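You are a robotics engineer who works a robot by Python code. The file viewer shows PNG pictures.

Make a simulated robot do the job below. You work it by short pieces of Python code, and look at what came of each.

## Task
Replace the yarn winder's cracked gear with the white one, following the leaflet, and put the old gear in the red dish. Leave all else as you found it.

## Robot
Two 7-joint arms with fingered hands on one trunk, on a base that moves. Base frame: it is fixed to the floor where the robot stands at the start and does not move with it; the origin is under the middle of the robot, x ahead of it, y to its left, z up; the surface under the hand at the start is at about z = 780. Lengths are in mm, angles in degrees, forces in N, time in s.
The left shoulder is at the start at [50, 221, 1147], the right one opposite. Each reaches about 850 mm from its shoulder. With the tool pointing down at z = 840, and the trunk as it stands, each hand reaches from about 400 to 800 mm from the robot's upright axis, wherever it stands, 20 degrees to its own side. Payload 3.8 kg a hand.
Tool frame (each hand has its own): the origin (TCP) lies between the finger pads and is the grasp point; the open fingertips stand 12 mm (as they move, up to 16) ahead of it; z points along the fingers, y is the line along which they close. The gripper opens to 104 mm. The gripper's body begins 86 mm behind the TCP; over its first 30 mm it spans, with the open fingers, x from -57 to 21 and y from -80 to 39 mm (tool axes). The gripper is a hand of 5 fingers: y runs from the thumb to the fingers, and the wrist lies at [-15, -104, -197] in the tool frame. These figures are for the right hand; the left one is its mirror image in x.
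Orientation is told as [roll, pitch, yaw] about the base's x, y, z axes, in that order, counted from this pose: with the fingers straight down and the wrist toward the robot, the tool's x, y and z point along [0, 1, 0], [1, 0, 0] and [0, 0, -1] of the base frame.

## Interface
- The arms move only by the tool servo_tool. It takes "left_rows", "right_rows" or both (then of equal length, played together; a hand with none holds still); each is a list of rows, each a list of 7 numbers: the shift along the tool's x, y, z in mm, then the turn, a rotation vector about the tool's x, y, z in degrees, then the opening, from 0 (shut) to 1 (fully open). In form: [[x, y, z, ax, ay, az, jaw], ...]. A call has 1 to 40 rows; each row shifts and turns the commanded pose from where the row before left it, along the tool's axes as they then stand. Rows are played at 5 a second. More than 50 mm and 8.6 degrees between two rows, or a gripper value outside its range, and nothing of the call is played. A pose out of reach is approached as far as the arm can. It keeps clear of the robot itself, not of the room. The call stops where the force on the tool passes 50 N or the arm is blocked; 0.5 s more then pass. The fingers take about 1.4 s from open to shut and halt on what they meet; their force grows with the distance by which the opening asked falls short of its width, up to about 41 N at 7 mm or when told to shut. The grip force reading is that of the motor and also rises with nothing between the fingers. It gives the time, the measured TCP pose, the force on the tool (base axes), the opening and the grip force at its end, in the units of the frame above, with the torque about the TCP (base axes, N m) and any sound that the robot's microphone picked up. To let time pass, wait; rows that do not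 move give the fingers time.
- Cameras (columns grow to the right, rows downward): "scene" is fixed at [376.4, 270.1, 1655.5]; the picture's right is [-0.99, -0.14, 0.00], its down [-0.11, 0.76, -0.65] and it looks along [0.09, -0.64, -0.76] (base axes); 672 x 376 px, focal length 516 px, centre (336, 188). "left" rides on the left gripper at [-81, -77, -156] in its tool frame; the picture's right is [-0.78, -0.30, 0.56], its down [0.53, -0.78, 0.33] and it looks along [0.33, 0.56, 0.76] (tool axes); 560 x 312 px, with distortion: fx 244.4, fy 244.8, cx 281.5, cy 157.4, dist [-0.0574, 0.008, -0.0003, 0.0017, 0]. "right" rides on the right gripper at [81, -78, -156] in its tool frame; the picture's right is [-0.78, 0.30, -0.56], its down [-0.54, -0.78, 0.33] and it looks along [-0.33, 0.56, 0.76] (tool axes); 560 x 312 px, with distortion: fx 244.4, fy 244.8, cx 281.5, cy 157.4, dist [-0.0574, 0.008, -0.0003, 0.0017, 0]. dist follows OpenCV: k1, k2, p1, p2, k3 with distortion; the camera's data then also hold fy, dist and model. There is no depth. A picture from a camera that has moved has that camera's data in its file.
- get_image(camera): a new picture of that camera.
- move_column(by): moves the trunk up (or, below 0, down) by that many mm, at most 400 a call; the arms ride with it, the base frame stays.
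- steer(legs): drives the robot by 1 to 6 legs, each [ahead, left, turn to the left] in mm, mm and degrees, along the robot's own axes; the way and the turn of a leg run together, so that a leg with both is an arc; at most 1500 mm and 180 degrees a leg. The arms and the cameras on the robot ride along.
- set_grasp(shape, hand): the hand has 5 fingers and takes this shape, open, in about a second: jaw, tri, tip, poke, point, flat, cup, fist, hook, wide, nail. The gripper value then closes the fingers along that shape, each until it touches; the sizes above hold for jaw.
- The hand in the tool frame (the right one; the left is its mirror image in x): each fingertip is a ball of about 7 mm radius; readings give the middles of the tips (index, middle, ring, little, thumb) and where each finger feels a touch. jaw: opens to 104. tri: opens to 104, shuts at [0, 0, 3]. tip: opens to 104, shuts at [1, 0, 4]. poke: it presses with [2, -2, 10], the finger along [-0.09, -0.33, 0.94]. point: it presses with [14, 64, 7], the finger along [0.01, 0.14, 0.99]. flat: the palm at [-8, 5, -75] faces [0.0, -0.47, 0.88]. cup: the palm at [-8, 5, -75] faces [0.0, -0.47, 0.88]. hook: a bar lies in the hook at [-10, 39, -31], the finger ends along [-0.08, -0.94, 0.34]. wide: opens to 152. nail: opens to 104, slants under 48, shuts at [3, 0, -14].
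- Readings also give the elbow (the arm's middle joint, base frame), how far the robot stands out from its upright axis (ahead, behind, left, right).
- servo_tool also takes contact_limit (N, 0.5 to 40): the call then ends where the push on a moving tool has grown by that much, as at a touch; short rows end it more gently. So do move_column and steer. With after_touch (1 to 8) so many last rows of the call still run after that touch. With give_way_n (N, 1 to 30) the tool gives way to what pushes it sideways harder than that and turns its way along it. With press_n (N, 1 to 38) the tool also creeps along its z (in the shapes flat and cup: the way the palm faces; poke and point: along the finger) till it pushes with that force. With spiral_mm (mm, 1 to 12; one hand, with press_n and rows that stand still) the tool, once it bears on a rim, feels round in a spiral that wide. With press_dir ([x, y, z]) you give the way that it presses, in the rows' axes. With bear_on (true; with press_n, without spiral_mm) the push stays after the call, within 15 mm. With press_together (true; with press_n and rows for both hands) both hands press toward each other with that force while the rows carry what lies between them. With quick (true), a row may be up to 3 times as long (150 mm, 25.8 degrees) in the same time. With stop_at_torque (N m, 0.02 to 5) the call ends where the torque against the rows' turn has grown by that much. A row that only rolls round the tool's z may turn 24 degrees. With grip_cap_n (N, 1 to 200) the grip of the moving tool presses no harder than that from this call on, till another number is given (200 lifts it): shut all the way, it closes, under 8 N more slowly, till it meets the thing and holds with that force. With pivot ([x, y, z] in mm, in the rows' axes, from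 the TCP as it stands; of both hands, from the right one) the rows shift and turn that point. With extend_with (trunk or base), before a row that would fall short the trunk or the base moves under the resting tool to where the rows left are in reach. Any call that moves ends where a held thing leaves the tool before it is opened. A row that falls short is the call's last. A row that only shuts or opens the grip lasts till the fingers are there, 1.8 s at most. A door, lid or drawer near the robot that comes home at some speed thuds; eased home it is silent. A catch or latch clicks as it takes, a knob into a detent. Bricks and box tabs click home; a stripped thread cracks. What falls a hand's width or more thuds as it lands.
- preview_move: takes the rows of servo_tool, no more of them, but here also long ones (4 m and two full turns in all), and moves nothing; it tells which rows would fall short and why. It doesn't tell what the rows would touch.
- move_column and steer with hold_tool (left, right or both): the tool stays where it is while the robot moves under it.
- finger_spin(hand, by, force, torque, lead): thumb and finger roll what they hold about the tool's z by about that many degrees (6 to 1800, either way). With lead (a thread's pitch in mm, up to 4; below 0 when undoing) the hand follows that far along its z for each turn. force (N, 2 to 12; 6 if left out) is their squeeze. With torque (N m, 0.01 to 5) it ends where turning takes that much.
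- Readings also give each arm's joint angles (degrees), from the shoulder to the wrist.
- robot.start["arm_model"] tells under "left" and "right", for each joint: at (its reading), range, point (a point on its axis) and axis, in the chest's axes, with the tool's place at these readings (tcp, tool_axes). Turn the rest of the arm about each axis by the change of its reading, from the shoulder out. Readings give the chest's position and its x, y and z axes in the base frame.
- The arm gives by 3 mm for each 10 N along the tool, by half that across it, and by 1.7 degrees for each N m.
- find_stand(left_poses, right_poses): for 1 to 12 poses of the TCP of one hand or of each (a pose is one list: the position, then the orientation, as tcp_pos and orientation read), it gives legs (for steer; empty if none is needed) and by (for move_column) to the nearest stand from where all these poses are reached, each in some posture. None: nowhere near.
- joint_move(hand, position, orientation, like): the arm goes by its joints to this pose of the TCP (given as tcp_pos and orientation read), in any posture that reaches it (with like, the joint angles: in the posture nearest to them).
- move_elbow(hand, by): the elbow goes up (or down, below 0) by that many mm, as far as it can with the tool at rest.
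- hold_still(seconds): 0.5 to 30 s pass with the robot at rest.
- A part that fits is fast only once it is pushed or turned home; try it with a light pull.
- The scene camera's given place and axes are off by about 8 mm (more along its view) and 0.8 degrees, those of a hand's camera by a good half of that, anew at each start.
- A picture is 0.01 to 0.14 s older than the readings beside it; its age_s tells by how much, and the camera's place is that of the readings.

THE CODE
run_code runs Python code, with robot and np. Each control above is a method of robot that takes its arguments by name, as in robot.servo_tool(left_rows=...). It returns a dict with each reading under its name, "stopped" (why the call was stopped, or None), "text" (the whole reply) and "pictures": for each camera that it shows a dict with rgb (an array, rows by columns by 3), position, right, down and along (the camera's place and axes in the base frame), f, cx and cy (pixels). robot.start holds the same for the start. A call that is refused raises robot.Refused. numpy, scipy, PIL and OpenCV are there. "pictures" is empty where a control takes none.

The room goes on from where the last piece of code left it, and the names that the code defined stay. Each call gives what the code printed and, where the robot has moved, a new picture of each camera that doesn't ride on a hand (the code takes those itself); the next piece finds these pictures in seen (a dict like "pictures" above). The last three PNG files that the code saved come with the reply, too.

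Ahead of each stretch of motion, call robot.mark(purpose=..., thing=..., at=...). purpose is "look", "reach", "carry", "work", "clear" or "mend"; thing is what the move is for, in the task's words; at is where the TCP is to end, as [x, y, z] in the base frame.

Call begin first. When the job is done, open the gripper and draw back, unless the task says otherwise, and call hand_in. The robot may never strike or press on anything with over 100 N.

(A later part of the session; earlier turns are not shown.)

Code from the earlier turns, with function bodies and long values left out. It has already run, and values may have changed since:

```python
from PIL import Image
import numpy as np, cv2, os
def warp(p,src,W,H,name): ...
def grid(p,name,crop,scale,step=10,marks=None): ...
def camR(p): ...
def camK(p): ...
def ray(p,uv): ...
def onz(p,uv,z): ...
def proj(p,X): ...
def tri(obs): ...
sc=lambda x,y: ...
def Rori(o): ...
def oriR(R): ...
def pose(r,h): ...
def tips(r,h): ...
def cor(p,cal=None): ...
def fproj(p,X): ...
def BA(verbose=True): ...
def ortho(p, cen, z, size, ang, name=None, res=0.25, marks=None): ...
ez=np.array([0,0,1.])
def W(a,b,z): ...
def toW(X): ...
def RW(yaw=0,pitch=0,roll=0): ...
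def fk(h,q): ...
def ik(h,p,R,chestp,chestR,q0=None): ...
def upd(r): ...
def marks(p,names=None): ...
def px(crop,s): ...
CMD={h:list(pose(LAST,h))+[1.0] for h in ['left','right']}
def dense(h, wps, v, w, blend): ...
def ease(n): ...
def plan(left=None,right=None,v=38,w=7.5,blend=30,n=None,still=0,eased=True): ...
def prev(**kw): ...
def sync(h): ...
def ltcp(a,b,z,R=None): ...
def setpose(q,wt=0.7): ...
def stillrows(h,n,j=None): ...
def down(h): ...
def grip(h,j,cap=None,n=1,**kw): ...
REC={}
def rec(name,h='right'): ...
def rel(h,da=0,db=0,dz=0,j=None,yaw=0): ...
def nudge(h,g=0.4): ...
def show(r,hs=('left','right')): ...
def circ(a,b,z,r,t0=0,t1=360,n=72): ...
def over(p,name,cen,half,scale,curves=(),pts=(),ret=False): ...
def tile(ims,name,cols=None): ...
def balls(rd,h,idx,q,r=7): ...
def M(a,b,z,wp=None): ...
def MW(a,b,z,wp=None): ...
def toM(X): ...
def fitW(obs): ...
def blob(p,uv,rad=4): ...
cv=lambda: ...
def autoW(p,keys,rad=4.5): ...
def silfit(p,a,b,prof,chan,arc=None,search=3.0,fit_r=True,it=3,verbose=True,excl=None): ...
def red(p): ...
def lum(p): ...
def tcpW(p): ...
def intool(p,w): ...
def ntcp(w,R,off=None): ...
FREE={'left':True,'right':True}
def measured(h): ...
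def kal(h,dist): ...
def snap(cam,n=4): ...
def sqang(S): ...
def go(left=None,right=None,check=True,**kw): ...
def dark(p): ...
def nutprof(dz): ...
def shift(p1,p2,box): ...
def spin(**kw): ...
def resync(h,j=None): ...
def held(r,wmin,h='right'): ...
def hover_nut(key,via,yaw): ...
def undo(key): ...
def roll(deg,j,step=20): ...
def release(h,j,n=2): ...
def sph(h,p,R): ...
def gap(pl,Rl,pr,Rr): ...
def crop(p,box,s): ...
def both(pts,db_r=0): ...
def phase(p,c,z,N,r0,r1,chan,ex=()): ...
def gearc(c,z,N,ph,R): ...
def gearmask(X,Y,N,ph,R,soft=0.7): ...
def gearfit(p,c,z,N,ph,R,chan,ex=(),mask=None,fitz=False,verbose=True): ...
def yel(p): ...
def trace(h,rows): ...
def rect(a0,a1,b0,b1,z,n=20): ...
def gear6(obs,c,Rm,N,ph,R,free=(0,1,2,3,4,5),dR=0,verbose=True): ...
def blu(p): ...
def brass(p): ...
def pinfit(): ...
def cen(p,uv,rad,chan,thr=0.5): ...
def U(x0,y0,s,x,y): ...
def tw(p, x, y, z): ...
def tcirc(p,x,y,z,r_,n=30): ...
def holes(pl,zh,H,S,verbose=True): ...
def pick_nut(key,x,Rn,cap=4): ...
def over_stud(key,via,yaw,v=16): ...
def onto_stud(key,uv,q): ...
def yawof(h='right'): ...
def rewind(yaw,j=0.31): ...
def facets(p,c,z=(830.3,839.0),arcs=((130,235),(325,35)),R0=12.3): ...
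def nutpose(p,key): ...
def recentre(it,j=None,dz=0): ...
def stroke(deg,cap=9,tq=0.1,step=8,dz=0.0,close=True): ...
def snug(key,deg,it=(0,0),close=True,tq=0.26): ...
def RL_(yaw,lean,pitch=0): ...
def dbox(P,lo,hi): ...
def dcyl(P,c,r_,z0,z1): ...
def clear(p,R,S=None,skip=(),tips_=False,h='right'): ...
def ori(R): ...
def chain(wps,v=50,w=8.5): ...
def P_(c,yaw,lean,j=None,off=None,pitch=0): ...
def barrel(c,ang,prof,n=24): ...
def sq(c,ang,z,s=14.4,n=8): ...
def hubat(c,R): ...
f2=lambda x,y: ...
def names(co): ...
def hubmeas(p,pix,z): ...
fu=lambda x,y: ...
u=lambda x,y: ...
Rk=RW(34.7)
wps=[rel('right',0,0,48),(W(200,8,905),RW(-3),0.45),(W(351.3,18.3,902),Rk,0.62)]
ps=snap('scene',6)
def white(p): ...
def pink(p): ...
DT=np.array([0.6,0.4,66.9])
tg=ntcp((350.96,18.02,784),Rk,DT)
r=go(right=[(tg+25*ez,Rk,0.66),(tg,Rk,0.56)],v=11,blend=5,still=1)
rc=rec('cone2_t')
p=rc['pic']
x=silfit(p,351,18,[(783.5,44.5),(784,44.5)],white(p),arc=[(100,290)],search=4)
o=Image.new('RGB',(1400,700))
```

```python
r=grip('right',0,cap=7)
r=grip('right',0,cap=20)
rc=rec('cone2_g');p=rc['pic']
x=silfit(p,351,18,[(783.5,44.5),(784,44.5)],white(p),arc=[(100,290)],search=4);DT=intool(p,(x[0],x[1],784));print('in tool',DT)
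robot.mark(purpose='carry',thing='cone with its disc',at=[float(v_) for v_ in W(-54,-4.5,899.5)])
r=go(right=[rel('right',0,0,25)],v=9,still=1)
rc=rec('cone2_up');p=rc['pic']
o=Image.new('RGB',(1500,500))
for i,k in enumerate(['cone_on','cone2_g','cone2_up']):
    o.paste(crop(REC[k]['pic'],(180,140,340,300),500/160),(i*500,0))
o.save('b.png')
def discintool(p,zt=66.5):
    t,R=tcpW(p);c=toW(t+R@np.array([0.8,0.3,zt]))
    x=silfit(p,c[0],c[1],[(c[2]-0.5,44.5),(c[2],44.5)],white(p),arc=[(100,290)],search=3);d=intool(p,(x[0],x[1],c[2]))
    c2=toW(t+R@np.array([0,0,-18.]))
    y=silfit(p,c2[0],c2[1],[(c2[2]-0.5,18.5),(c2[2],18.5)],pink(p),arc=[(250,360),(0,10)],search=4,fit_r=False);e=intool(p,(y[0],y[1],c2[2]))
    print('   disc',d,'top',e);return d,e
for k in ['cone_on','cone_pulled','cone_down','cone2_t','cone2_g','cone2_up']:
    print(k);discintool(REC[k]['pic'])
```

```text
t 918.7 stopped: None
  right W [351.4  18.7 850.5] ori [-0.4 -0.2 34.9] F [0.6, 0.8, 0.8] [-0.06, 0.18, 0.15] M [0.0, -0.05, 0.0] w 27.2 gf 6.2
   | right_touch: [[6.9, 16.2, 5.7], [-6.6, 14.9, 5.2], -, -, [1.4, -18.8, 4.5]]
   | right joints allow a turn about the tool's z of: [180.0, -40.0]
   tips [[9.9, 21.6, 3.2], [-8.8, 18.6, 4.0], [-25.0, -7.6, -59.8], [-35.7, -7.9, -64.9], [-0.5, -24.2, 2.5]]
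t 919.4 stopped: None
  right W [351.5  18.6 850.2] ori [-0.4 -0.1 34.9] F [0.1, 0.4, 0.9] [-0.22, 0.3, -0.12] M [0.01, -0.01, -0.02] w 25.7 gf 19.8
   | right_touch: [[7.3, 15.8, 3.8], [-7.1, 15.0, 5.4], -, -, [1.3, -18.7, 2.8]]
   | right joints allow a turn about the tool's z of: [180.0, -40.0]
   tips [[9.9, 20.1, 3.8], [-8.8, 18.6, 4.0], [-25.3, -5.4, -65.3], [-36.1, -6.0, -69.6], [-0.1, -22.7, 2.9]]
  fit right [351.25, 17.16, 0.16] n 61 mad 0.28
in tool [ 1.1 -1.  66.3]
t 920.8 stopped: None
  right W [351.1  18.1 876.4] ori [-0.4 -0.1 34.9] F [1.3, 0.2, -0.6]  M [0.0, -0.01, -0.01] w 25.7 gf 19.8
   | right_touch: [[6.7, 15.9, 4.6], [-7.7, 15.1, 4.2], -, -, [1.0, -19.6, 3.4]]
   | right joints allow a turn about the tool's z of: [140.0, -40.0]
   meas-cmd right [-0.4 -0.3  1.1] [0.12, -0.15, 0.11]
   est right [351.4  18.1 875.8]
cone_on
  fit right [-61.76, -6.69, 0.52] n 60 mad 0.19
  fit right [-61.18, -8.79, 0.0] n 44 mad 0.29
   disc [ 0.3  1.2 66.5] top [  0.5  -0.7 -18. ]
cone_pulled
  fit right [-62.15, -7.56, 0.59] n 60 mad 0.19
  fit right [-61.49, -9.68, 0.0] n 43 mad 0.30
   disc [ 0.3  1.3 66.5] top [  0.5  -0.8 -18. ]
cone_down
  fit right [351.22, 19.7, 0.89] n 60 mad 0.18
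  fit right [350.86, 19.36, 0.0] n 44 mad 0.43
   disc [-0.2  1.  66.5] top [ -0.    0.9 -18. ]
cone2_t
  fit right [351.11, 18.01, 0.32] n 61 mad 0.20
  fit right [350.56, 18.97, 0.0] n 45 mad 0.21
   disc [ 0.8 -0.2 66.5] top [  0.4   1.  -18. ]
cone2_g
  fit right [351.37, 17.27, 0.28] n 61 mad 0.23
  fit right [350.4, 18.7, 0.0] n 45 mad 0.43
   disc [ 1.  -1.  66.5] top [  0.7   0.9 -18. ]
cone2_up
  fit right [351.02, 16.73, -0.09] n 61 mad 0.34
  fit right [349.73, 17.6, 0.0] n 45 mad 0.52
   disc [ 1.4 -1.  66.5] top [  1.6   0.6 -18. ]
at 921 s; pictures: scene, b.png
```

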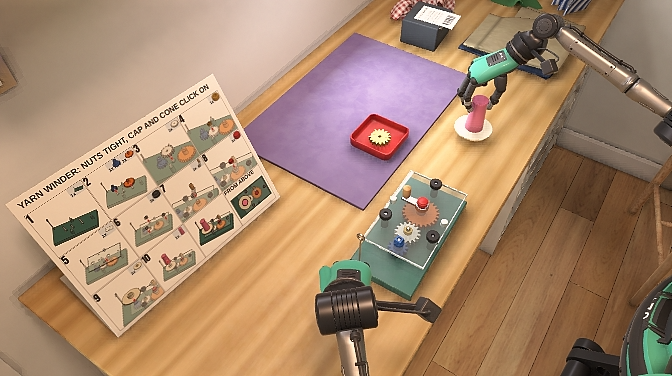

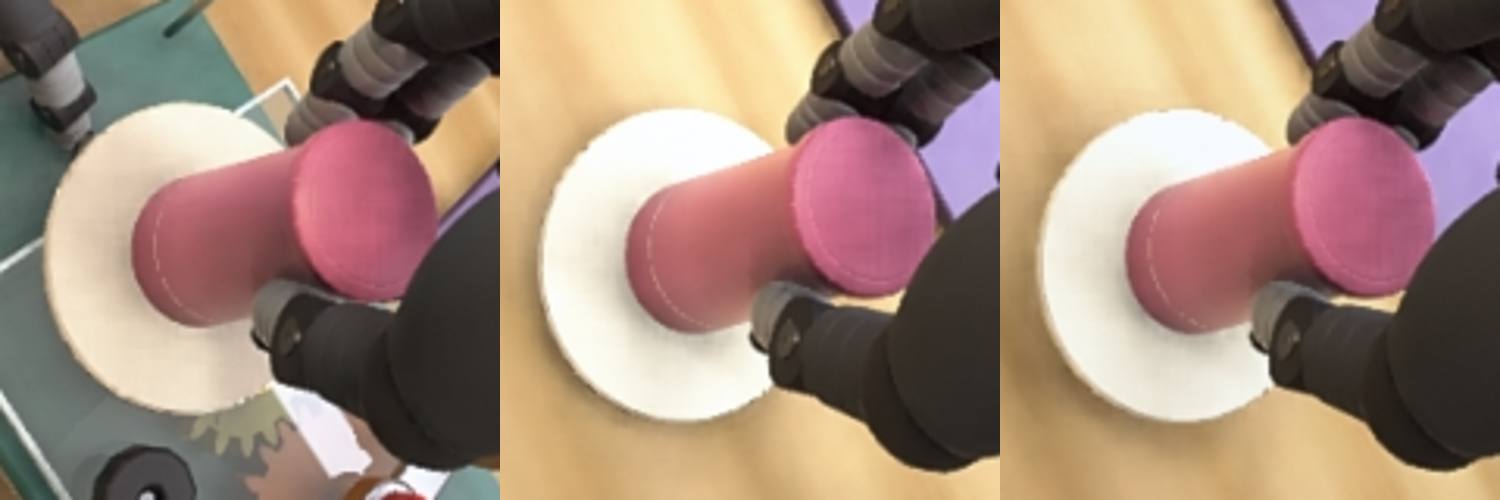

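```python
DT=np.array([1.3,-1.0,66.4]);DB=DT+[0,0,3.5]   # disc bottom centre in tool
Rm=RW(30)
wps=[(ntcp((325,16,872),Rk,DB),Rk,None),(ntcp((200,8,884),RW(33),DB),RW(33),None),(ntcp((8,-4,880),Rm,DB),Rm,None)]
r=go(right=wps,v=24,blend=30,still=1)
rc=rec('cone2_near');p=rc['pic']
d,e=discintool(p)
Image.fromarray(p['rgb']).resize((1400,780),Image.BICUBIC).save('a.png')
over(p,'b.png',(-54,-4,835),16,30,curves=[sq((-54.3,-4.1),-4.7,838,14)])
Image.fromarray(rc['other']['rgb']).resize((1400,780),Image.BICUBIC).save('c.png')
```

```text
t 925.1 stopped: None
  right W [  8.4  -1.2 950.8] ori [-0.2  0.3 30.3] F [0.0, -0.6, -0.5]  M [0.03, 0.04, 0.0] w 25.0 gf 20.1
   | right_touch: [[7.6, 15.8, 4.0], [-6.3, 15.1, 4.7], -, -, [-0.1, -18.6, 3.5]]
   | right joints allow a turn about the tool's z of: [160.0, -180.0]
   meas-cmd right [-0.2  1.2  0.9] [-0.16, -0.32, 0.3]
   est right [  8.4  -1.6 950.2]
  fit right [7.5, -4.16, 0.43] n 50 mad 0.17
  fit right [7.78, -3.41, 0.0] n 44 mad 0.30
   disc [ 2.3 -1.4 66.5] top [  1.4  -1.3 -18. ]
at 925 s; pictures: scene, a.png, b.png, c.png
```

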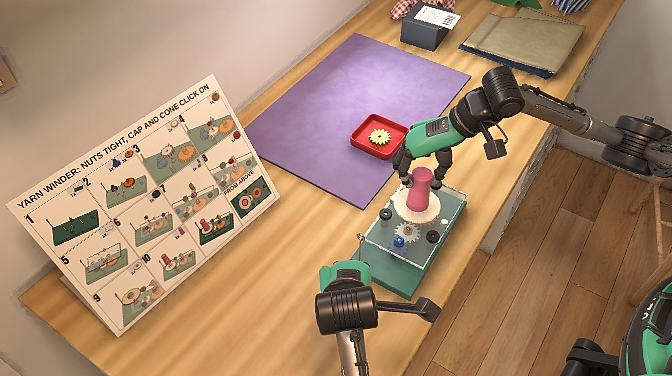

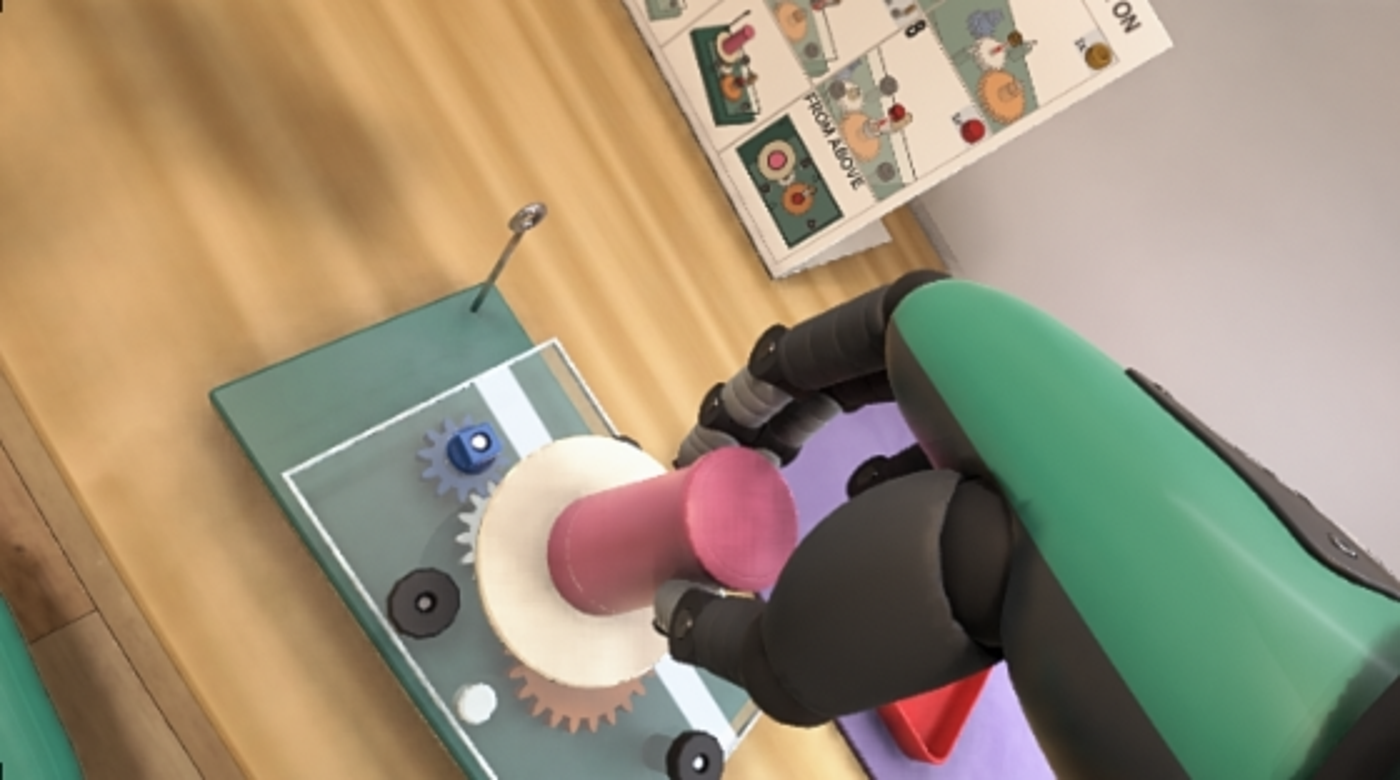

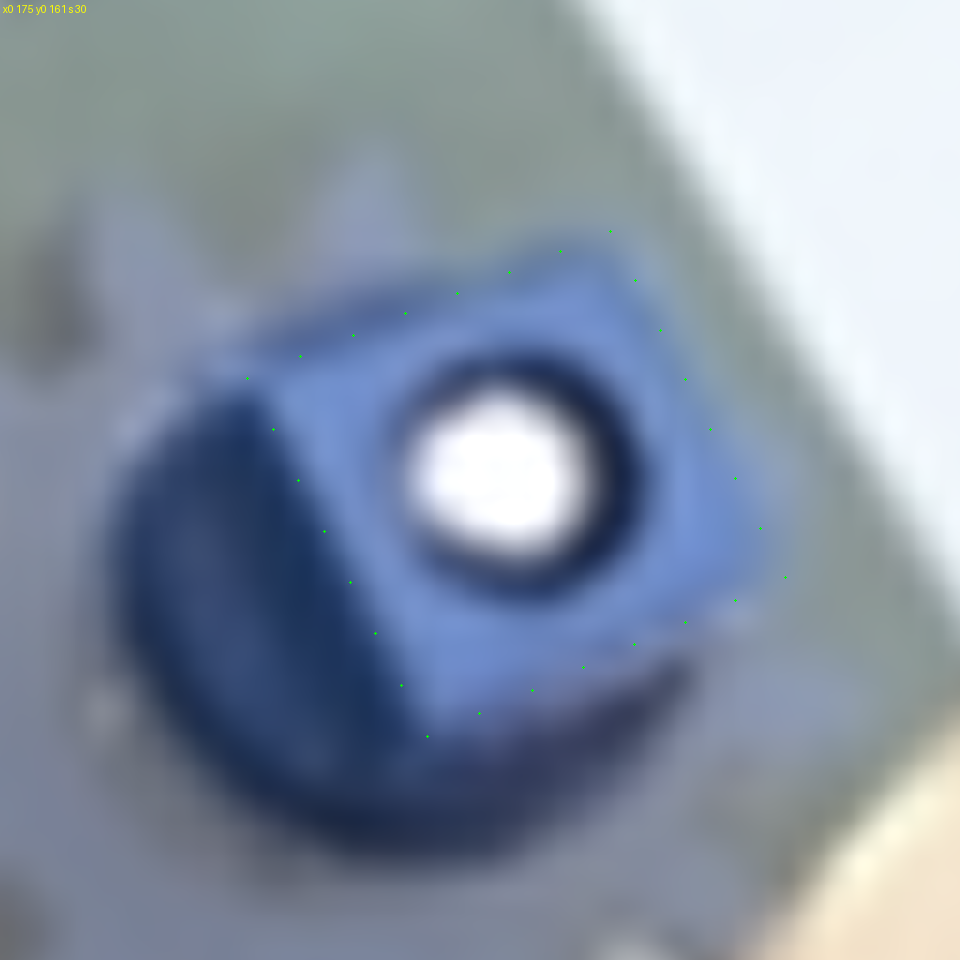

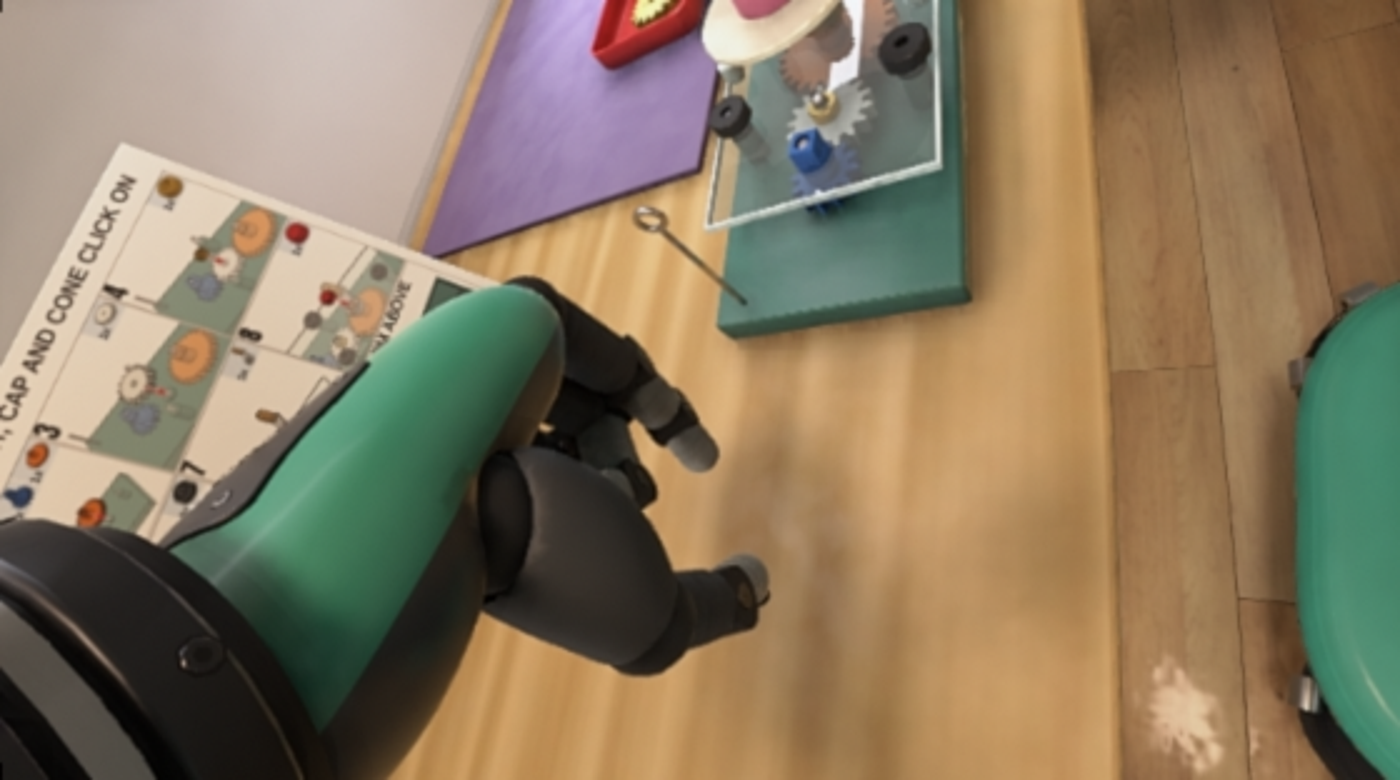

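```python
def dot(p,c,z,rad=4):
    q=cor(p);uv=fproj(q,W(c[0],c[1],z))[0];g=p['rgb'].astype(float).mean(2)
    for it in range(4):
        ys,xs=np.mgrid[int(uv[1])-rad-2:int(uv[1])+rad+3,int(uv[0])-rad-2:int(uv[0])+rad+3]
        ys=np.clip(ys,0,g.shape[0]-1);m=(xs-uv[0])**2+(ys-uv[1])**2<=rad**2
        v=g[ys,xs];w_=np.clip(v-(np.percentile(v[m],20)+0.35*(v[m].max()-np.percentile(v[m],20))),0,None)*m
        uv=np.array([(w_*xs).sum(),(w_*ys).sum()])/w_.sum()
    return toW(onz(q,uv,z)),uv
po=REC['cone_on']['pic'];pn=REC['cone2_near']['pic']
print('now',dot(pn,(-11.4,-54.3),836));print('old',dot(po,(-19,-57),836,5))
print('blue pin now',dot(pn,(-54.3,-4.1),836,5))
o=Image.new('RGB',(1500,1000))
for j,(q,sh) in enumerate(((po,(-8,-2)),(pn,(0,0)))):
    for i,c in enumerate(((-11.4,-54.3,836),(-130,-72,798),(-120,43,798))):
        o.paste(over(q,None,(c[0]+sh[0],c[1]+sh[1],c[2]),20,12.5),(i*500,j*500))
o.save('a.png')
```

```text
now (array([-10.6, -54.6, 836. ]), array([169.3, 240.8]))
old (array([-19.1, -57.4, 836. ]), array([226.5, 299.8]))
blue pin now (array([-55.,  -4., 836.]), array([191.1, 176.3]))
at 925 s; pictures: a.png
```

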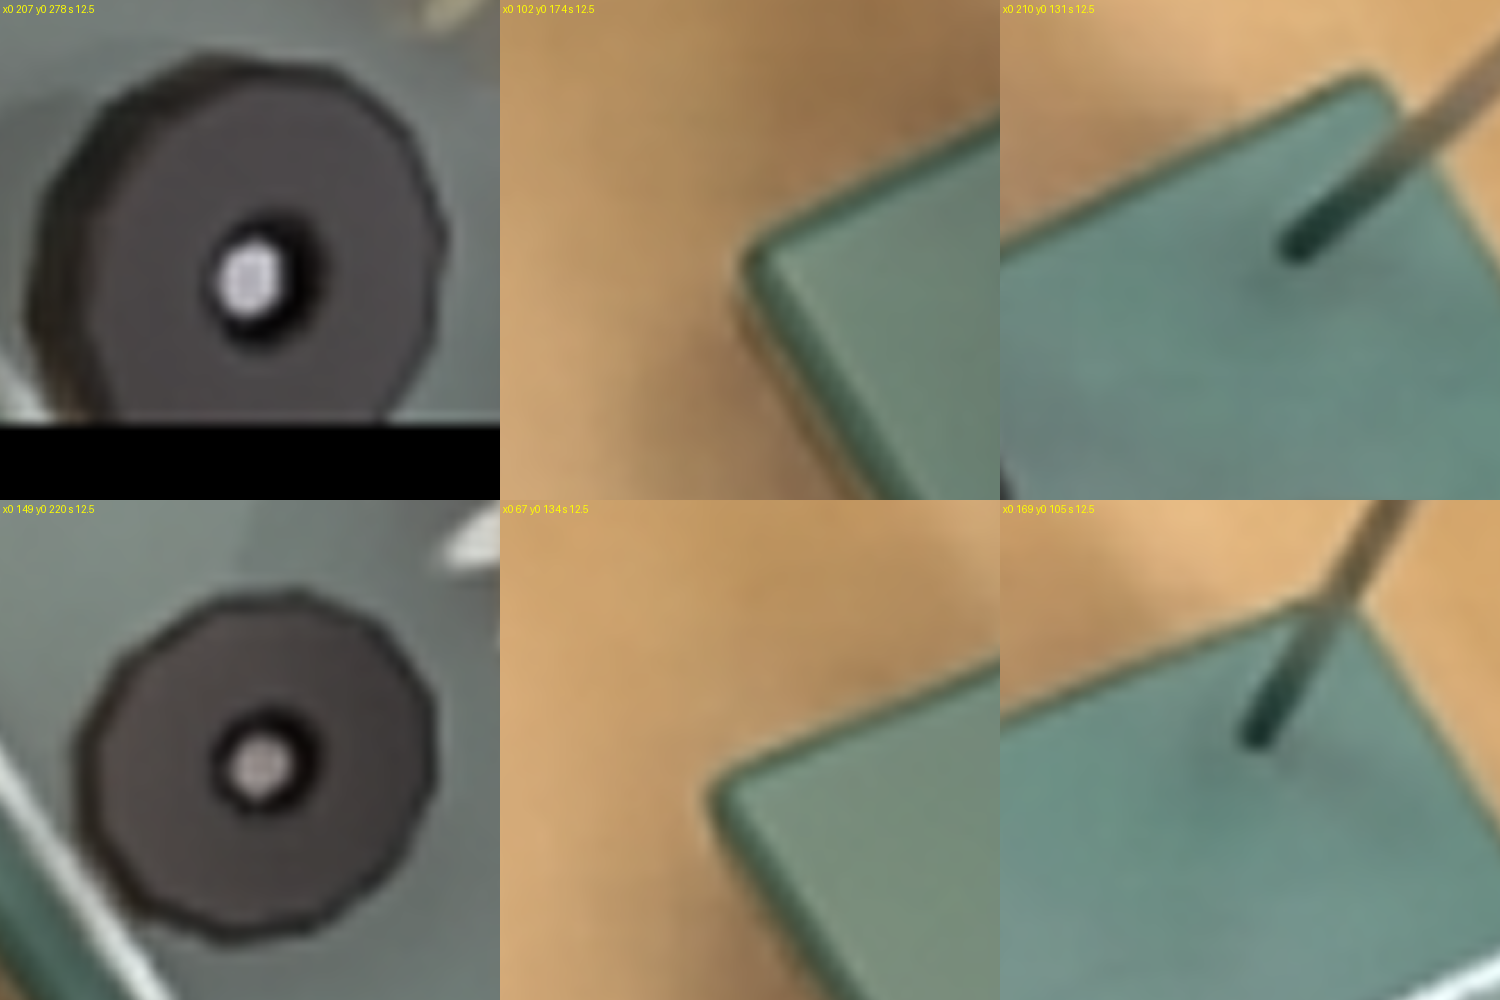

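```python
DB=np.array([2.1,-1.3,70.0]);BL=np.array([-54.3,-4.0])
wps=[(ntcp((BL[0]+4,BL[1],872),Rm,DB),Rm,None),(ntcp((*BL,842),Rm,DB),Rm,None)]
r=go(right=wps,v=14,blend=14,still=1)
rc=rec('cone2_over');p=rc['pic']
def dark(p,c,z,rad=2):
    q=cor(p);return fproj(q,W(c[0],c[1],z))[0]
def discrel(p,stud):
    t,R=tcpW(p);c=toW(t+R@np.array([1,0,66.5]))
    x=silfit(p,c[0],c[1],[(c[2]-0.5,44.5),(c[2],44.5)],white(p),arc=[(100,290)],search=3)
    s_,_=dot(p,stud,836,5);print('   disc',np.round(x[:2],1),'z',c[2].round(1),'in tool',intool(p,(x[0],x[1],c[2])),'stud',s_,'rel',np.round(x[:2]-s_[:2],2));return x[:2]-s_[:2]
discrel(po,(-19,-57));discrel(REC['cone_pulled']['pic'],(-19,-57));discrel(p,(-10.6,-54.6))
print('guide old',toW(onz(cor(po),U(210,131,12.5,296,247),798)),'near',toW(onz(cor(pn),U(169,105,12.5,255,233),798)))
print('corner old',toW(onz(cor(po),U(102,174,12.5,238,262),798)),'near',toW(onz(cor(pn),U(67,134,12.5,204,295),798)))
o=Image.new('RGB',(1500,500))
for i,c in enumerate(((-11.4,-54.3,836),(-130,-72,798),(-120,43,798))):
    o.paste(over(p,None,c,20,12.5),(i*500,0))
o.save('a.png')
Image.fromarray(p['rgb']).resize((1400,780),Image.BICUBIC).save('b.png')
over(rc['other'],'c.png',(-54,-4,840),45,11)
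```

```text
t 927.3 stopped: None
  right W [-52.2  -1.3 911.5] ori [-0.1 -0.2 29.8] F [0.5, -0.3, -0.2]  M [0.02, 0.01, 0.01] w 25.4 gf 19.6
   | right_touch: [[6.2, 15.4, 3.9], [-6.1, 14.7, 6.1], -, -, [1.4, -19.1, 3.4]]
   | right joints allow a turn about the tool's z of: [60.0, -180.0]
   meas-cmd right [ 0.9  0.6 -0.5] [0.22, 0.01, -0.2]
   est right [-52.6  -1.4 911.4]
  fit right [-61.75, -6.68, 0.54] n 60 mad 0.19
   disc [-61.8  -6.7] z 833.4 in tool [ 0.3  1.2 66.5] stud [-19.1 -57.4 836. ] rel [-42.7  50.7]
  fit right [-62.13, -7.54, 0.6] n 60 mad 0.20
   disc [-62.1  -7.5] z 847.3 in tool [ 0.3  1.3 66.5] stud [-19.6 -57.9 836. ] rel [-42.5  50.4]
  fit right [-54.6, -3.7, 0.39] n 59 mad 0.10
   disc [-54.6  -3.7] z 844.9 in tool [ 3.  -1.2 66.5] stud [-10.1 -53.6 836. ] rel [-44.5  49.9]
guide old [-127.4   45.1  798. ] near [-122.6   43.9  798. ]
corner old [-138.4  -75.5  798. ] near [-128.3  -77.   798. ]
at 927 s; pictures: scene, a.png, b.png, c.png
```

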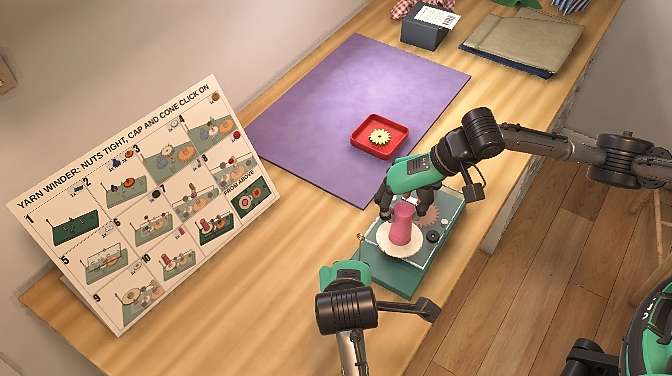

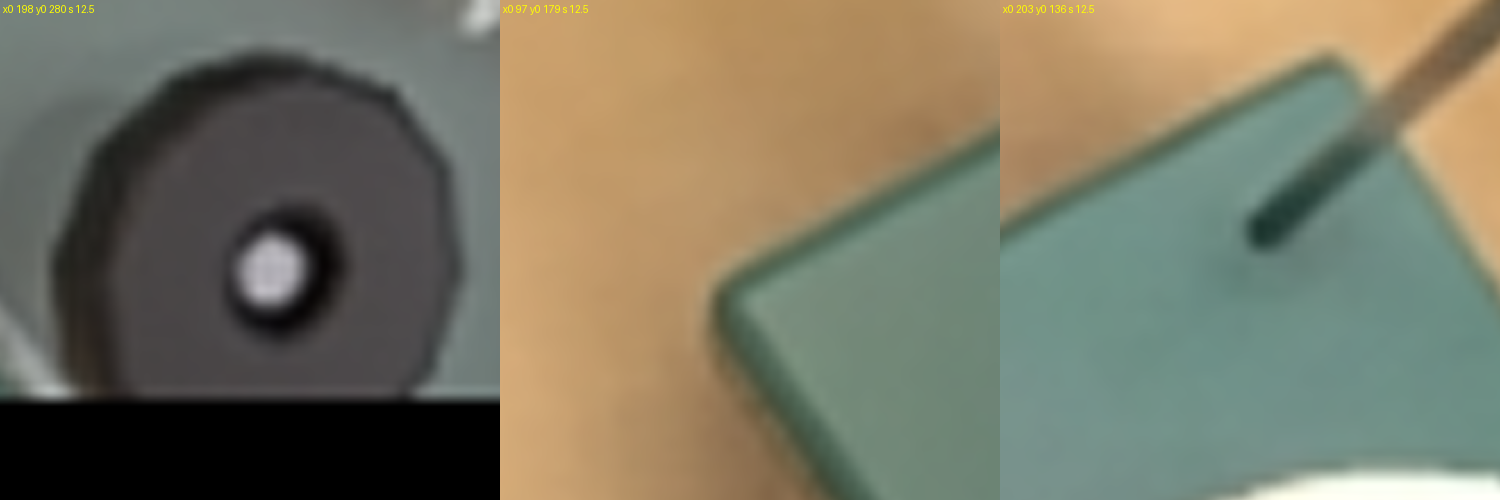

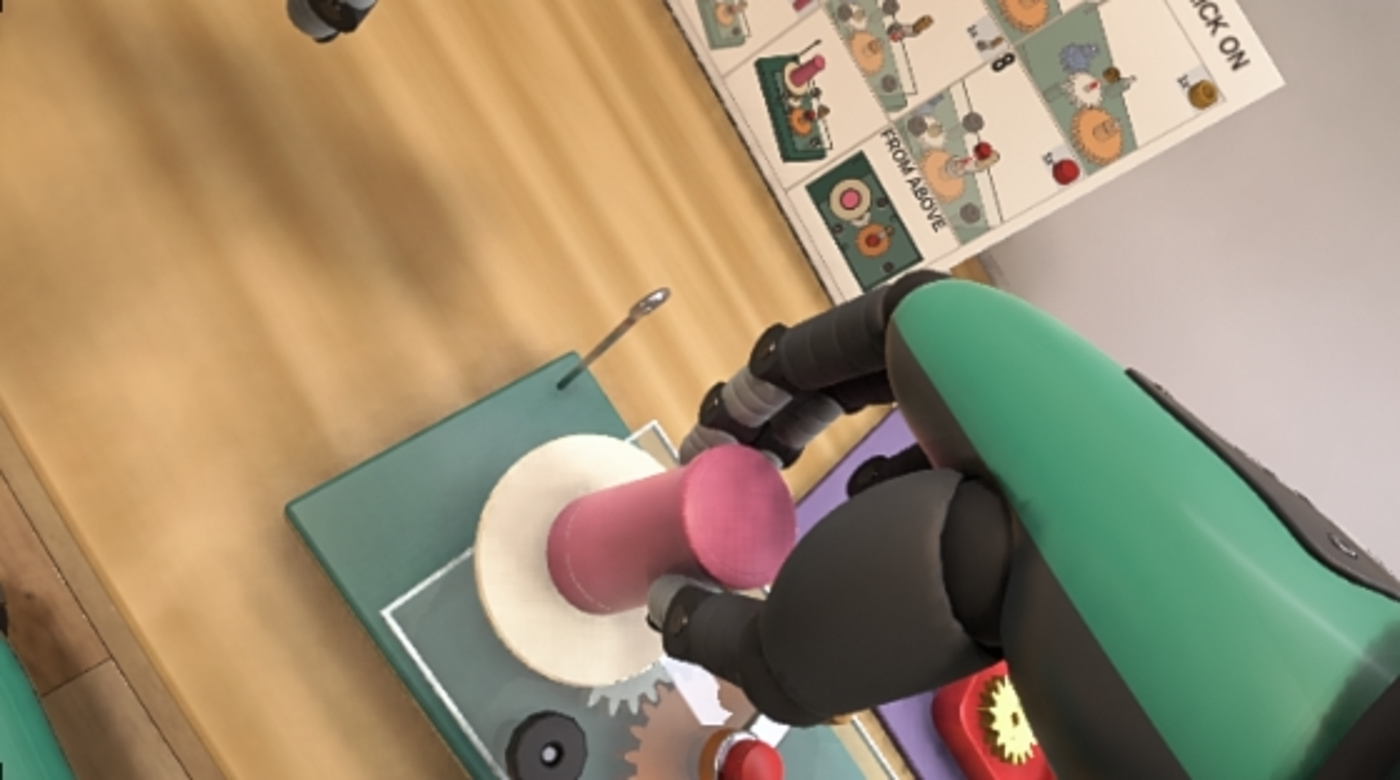

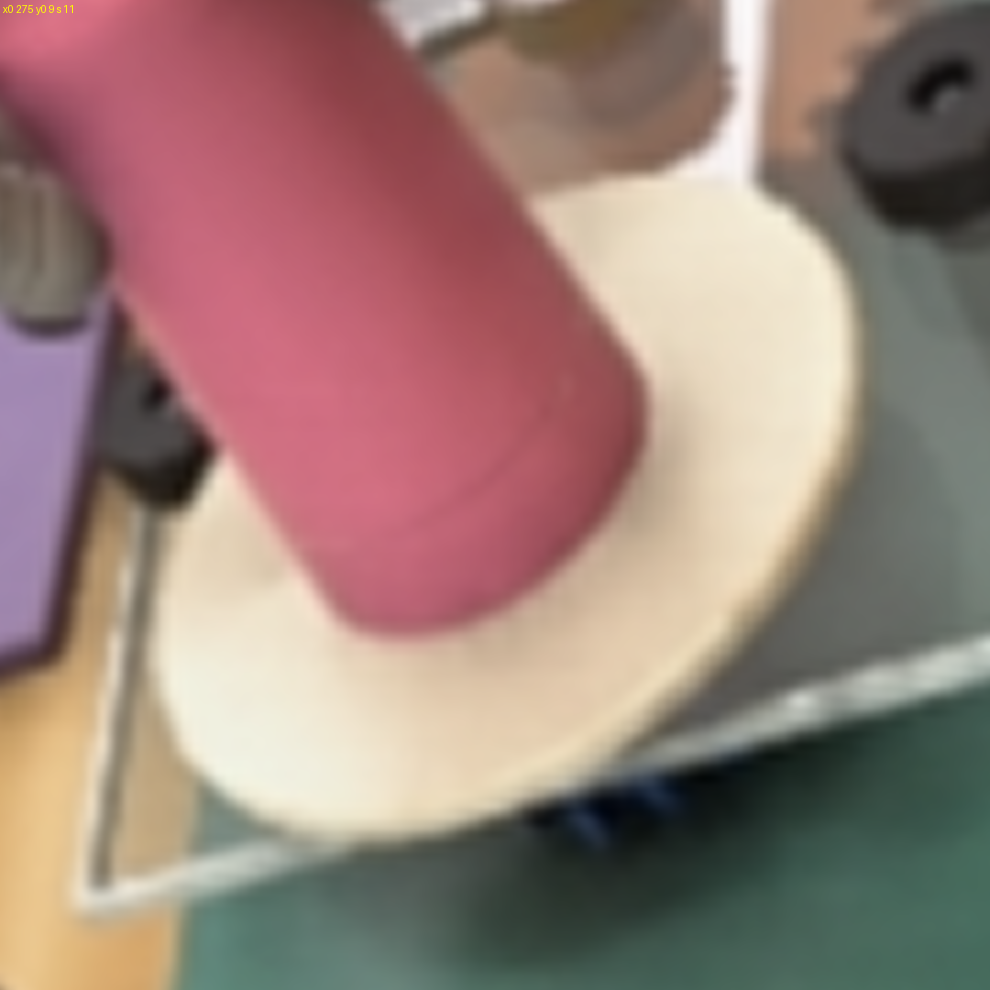

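```python
print('guide now',toW(onz(cor(p),U(203,136,12.5,264,232),798)))
r=go(right=[rel('right',0.3,0,-13)],v=2,eased=False,still=2,contact_limit=3.0,filt=False)
rc=rec('cone2_on');p=rc['pic']
discrel(p,(-10.6,-54.6))
Image.fromarray(p['rgb']).resize((1400,780),Image.BICUBIC).save('b.png')
```

```text
guide now [-121.9   44.5  798. ]
t 929.6 stopped: stopped in row 9 (right hand): the force on the tool changed by as much as was asked; the commanded pose now lies on the row's line, as far along as the tool got
  right W [-52.9  -0.9 899.1] ori [-0.1 -0.2 29.8] F [0.6, -0.1, 0.7] [0.12, 0.42, 1.81] M [0.06, -0.02, 0.02] w 25.3 gf 19.7
   | right_touch: [[6.6, 15.7, 3.8], [-6.1, 15.4, 6.0], -, -, [0.6, -18.8, 2.4]]
   | right joints allow a turn about the tool's z of: [60.0, -180.0]
   meas-cmd right [-0.6  0.4 -0. ] [0.1, 0.01, -0.06]
  fit right [-55.21, -3.38, 0.41] n 60 mad 0.09
   disc [-55.2  -3.4] z 832.7 in tool [ 2.7 -1.1 66.5] stud [-10.9 -53.9 836. ] rel [-44.4  50.6]
at 930 s; pictures: scene, b.png
```

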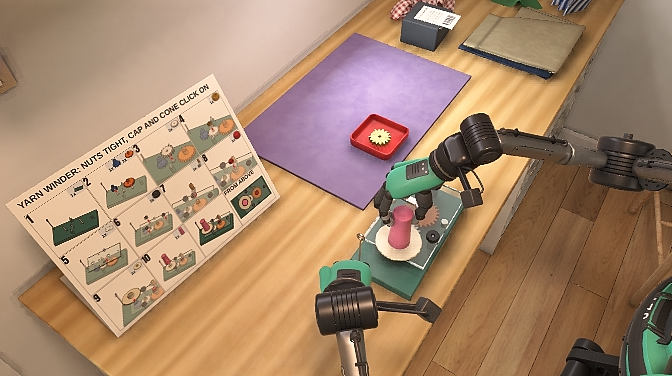

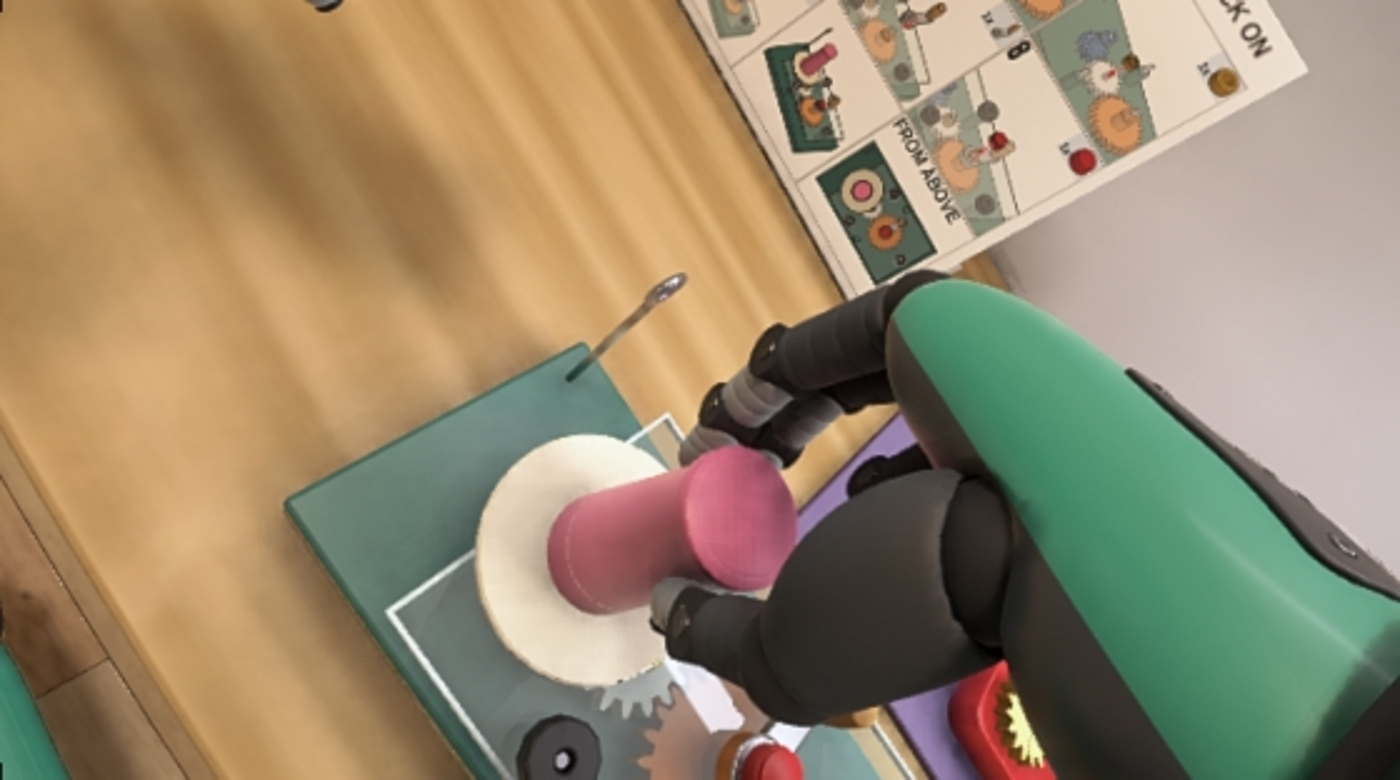

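```python
robot.mark(purpose='work',thing='cone with its disc',at=[float(v_) for v_ in W(-52.5,-1.2,898.5)])
r=upd(robot.servo_tool(right_rows=stillrows('right',7),press_n=12));show(r,['right']);FREE['right']=False
rc=rec('cone2_press');p=rc['pic']
discrel(p,(-10.6,-54.6));discintool(p)
o=Image.new('RGB',(1400,700))
for i,k in enumerate(['cone_on','cone2_press']):
    o.paste(crop(REC[k]['pic'],(140,112,340,312),700/200),(i*700,0))
o.save('b.png')
over(rc['other'],'c.png',(-54,-4,840),45,11)
```

```text
t 931.1 stopped: None
  right W [-53.9  -2.1 899.4] ori [-0.1 -0.6 29.9] F [-0.1, 0.5, 11.2] [-0.01, 0.43, 9.33] M [-0.03, 0.05, 0.0] w 25.7 gf 19.7
   | right_touch: [[7.3, 15.7, 3.7], [-6.1, 14.4, 6.6], -, -, [0.9, -18.7, 3.2]]
   | right joints allow a turn about the tool's z of: [150.0, -180.0]
  fit right [-55.2, -3.97, 0.49] n 60 mad 0.11
   disc [-55.2  -4. ] z 832.5 in tool [ 2.  -1.6 66.5] stud [-10.6 -54.6 836. ] rel [-44.6  50.7]
  fit right [-55.2, -3.97, 0.5] n 60 mad 0.11
  fit right [-54.79, -3.51, 0.0] n 44 mad 0.40
   disc [ 2.  -1.6 66.5] top [  1.3  -0.5 -18. ]
at 931 s; pictures: scene, b.png, c.png
```

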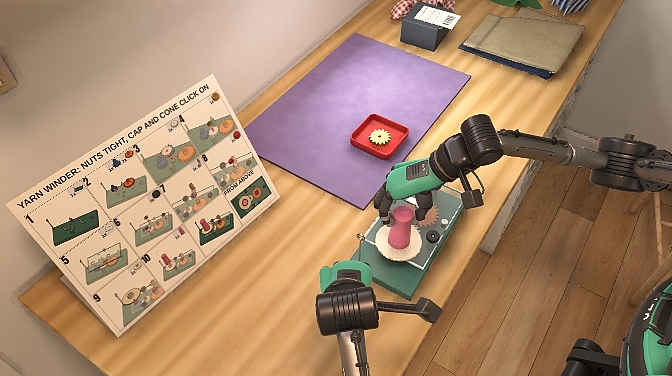

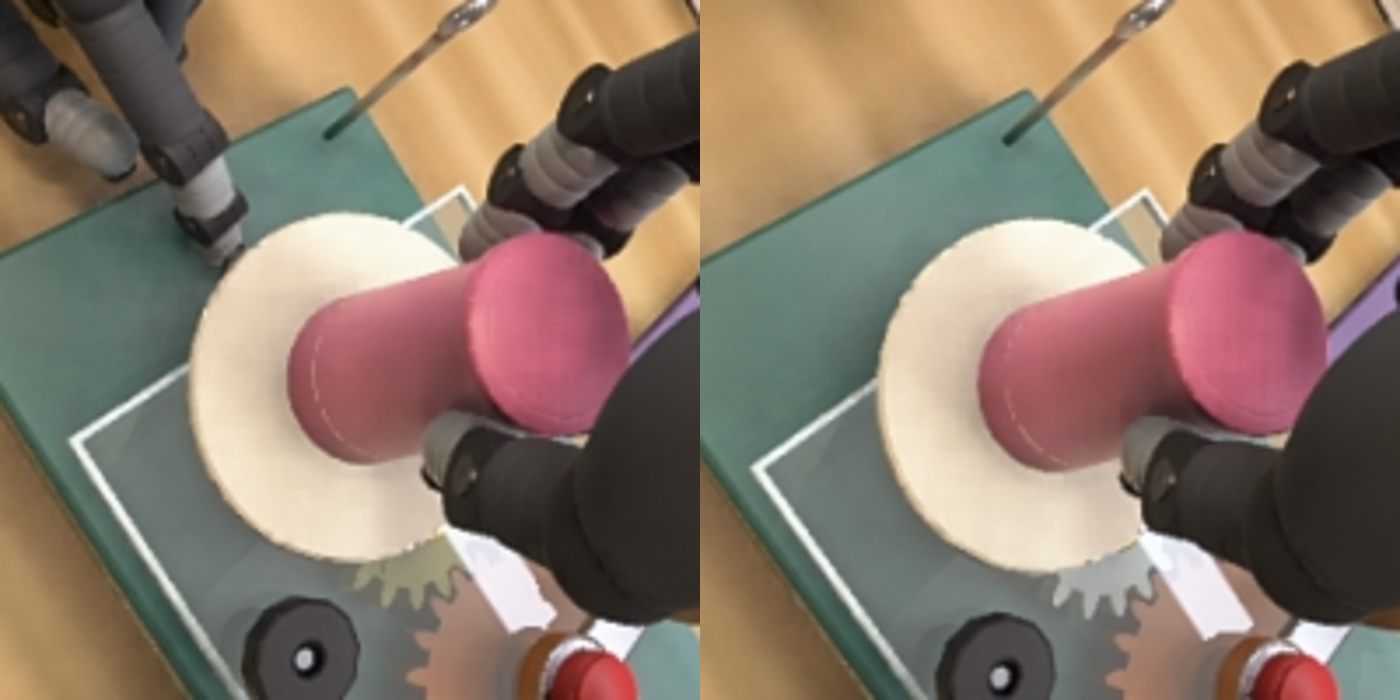

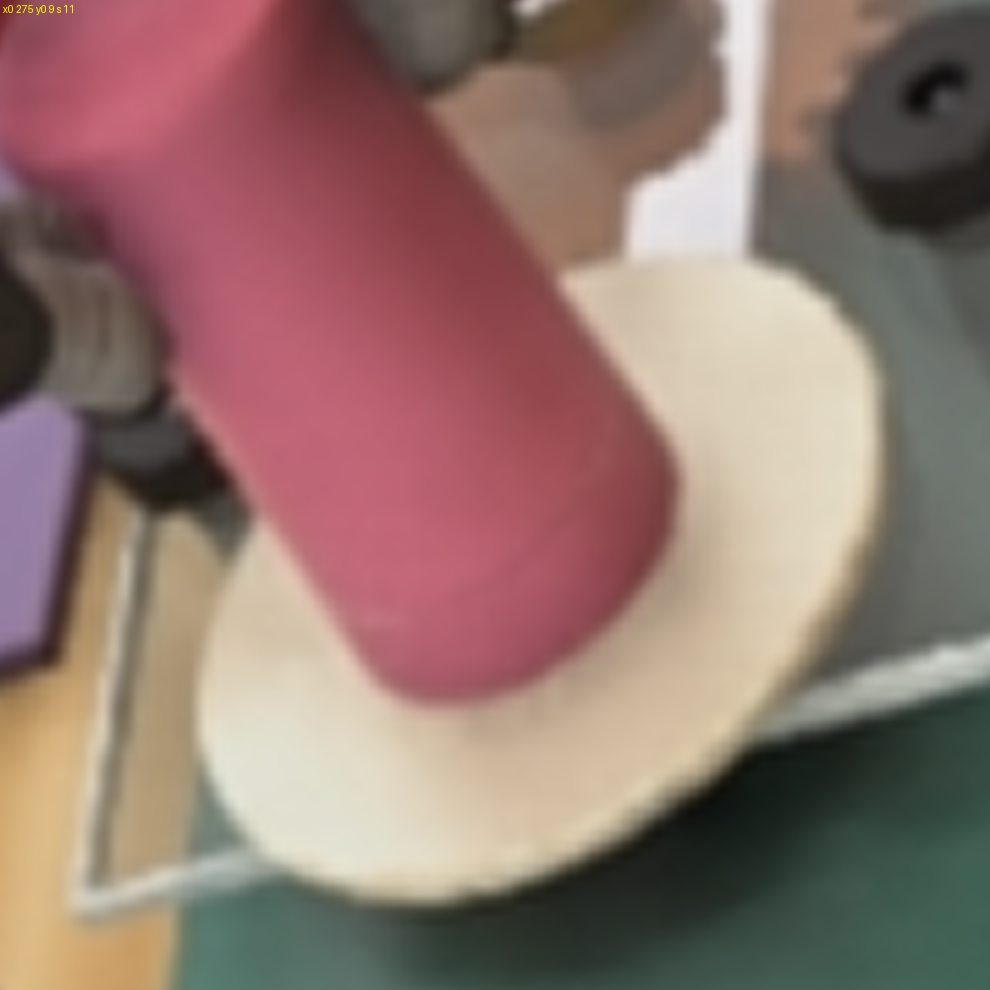

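```python
robot.mark(purpose='clear',thing='cone with its disc',at=[float(v_) for v_ in W(60,-50,1000)])
r=upd(robot.servo_tool(right_rows=[[0,0,-3,0,0,0,0],[0,0,-3,0,0,0,0],[0,0,0,0,0,0,0.6]]));show(r,['right'])
resync('right',0.6)
if r['right_gripper_width']<50:
    r=release('right',0.6,1);show(r,['right']);resync('right',0.6)
rc=rec('cone2_rel')
wps=[rel('right',0,0,62,0.7),(W(60,-50,1000),Rm,1.0)]
r=go(right=wps,left=[rel('left',0,0,0.01,1.0)],v=24,blend=16,still=1)
rc=rec('final');p=rc['pic'];ps=snap('scene',8)
Image.fromarray(p['rgb']).resize((1400,780),Image.BICUBIC).save('a.png')
over(ps,'b.png',(0,0,843),70,7)
Image.fromarray(rc['other']['rgb']).resize((1400,780),Image.BICUBIC).save('c.png')
```

```text
t 933.2 stopped: None
  right W [-51.2  -2.4 898.7] ori [-0.1 -0.2 29.7] F [-0.2, 0.2, -0.4]  M [0.0, -0.03, -0.03] w 63.5 gf 0.0
   | right joints allow a turn about the tool's z of: [60.0, -180.0]
t 935.7 stopped: None
  left W [-257.5  -31.6  906.7] ori [  0.2  -0.1 -58.4] F [-0.3, -1.0, -0.1]  M [-0.03, 0.03, -0.01] w 89.7 gf 0.1
  right W [  59.1  -48.8 1000.8] ori [-0.1 -0.2 29.7] F [0.5, 0.6, -0.8]  M [-0.02, 0.03, 0.01] w 97.3 gf 0.0
   | left joints allow a turn about the tool's z of: [170.0, -160.0]
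   | right joints allow a turn about the tool's z of: [170.0, -180.0]
   meas-cmd left [-0.7 -1.1  1.8] [-0.16, -0.07, -0.17]
   meas-cmd right [-0.9  1.2  0.8] [0.22, 0.01, -0.3]
   est left [-256.9  -31.   905.4]
   est right [  59.4  -49.3 1000.4]
at 941 s; pictures: scene, a.png, b.png, c.png
```

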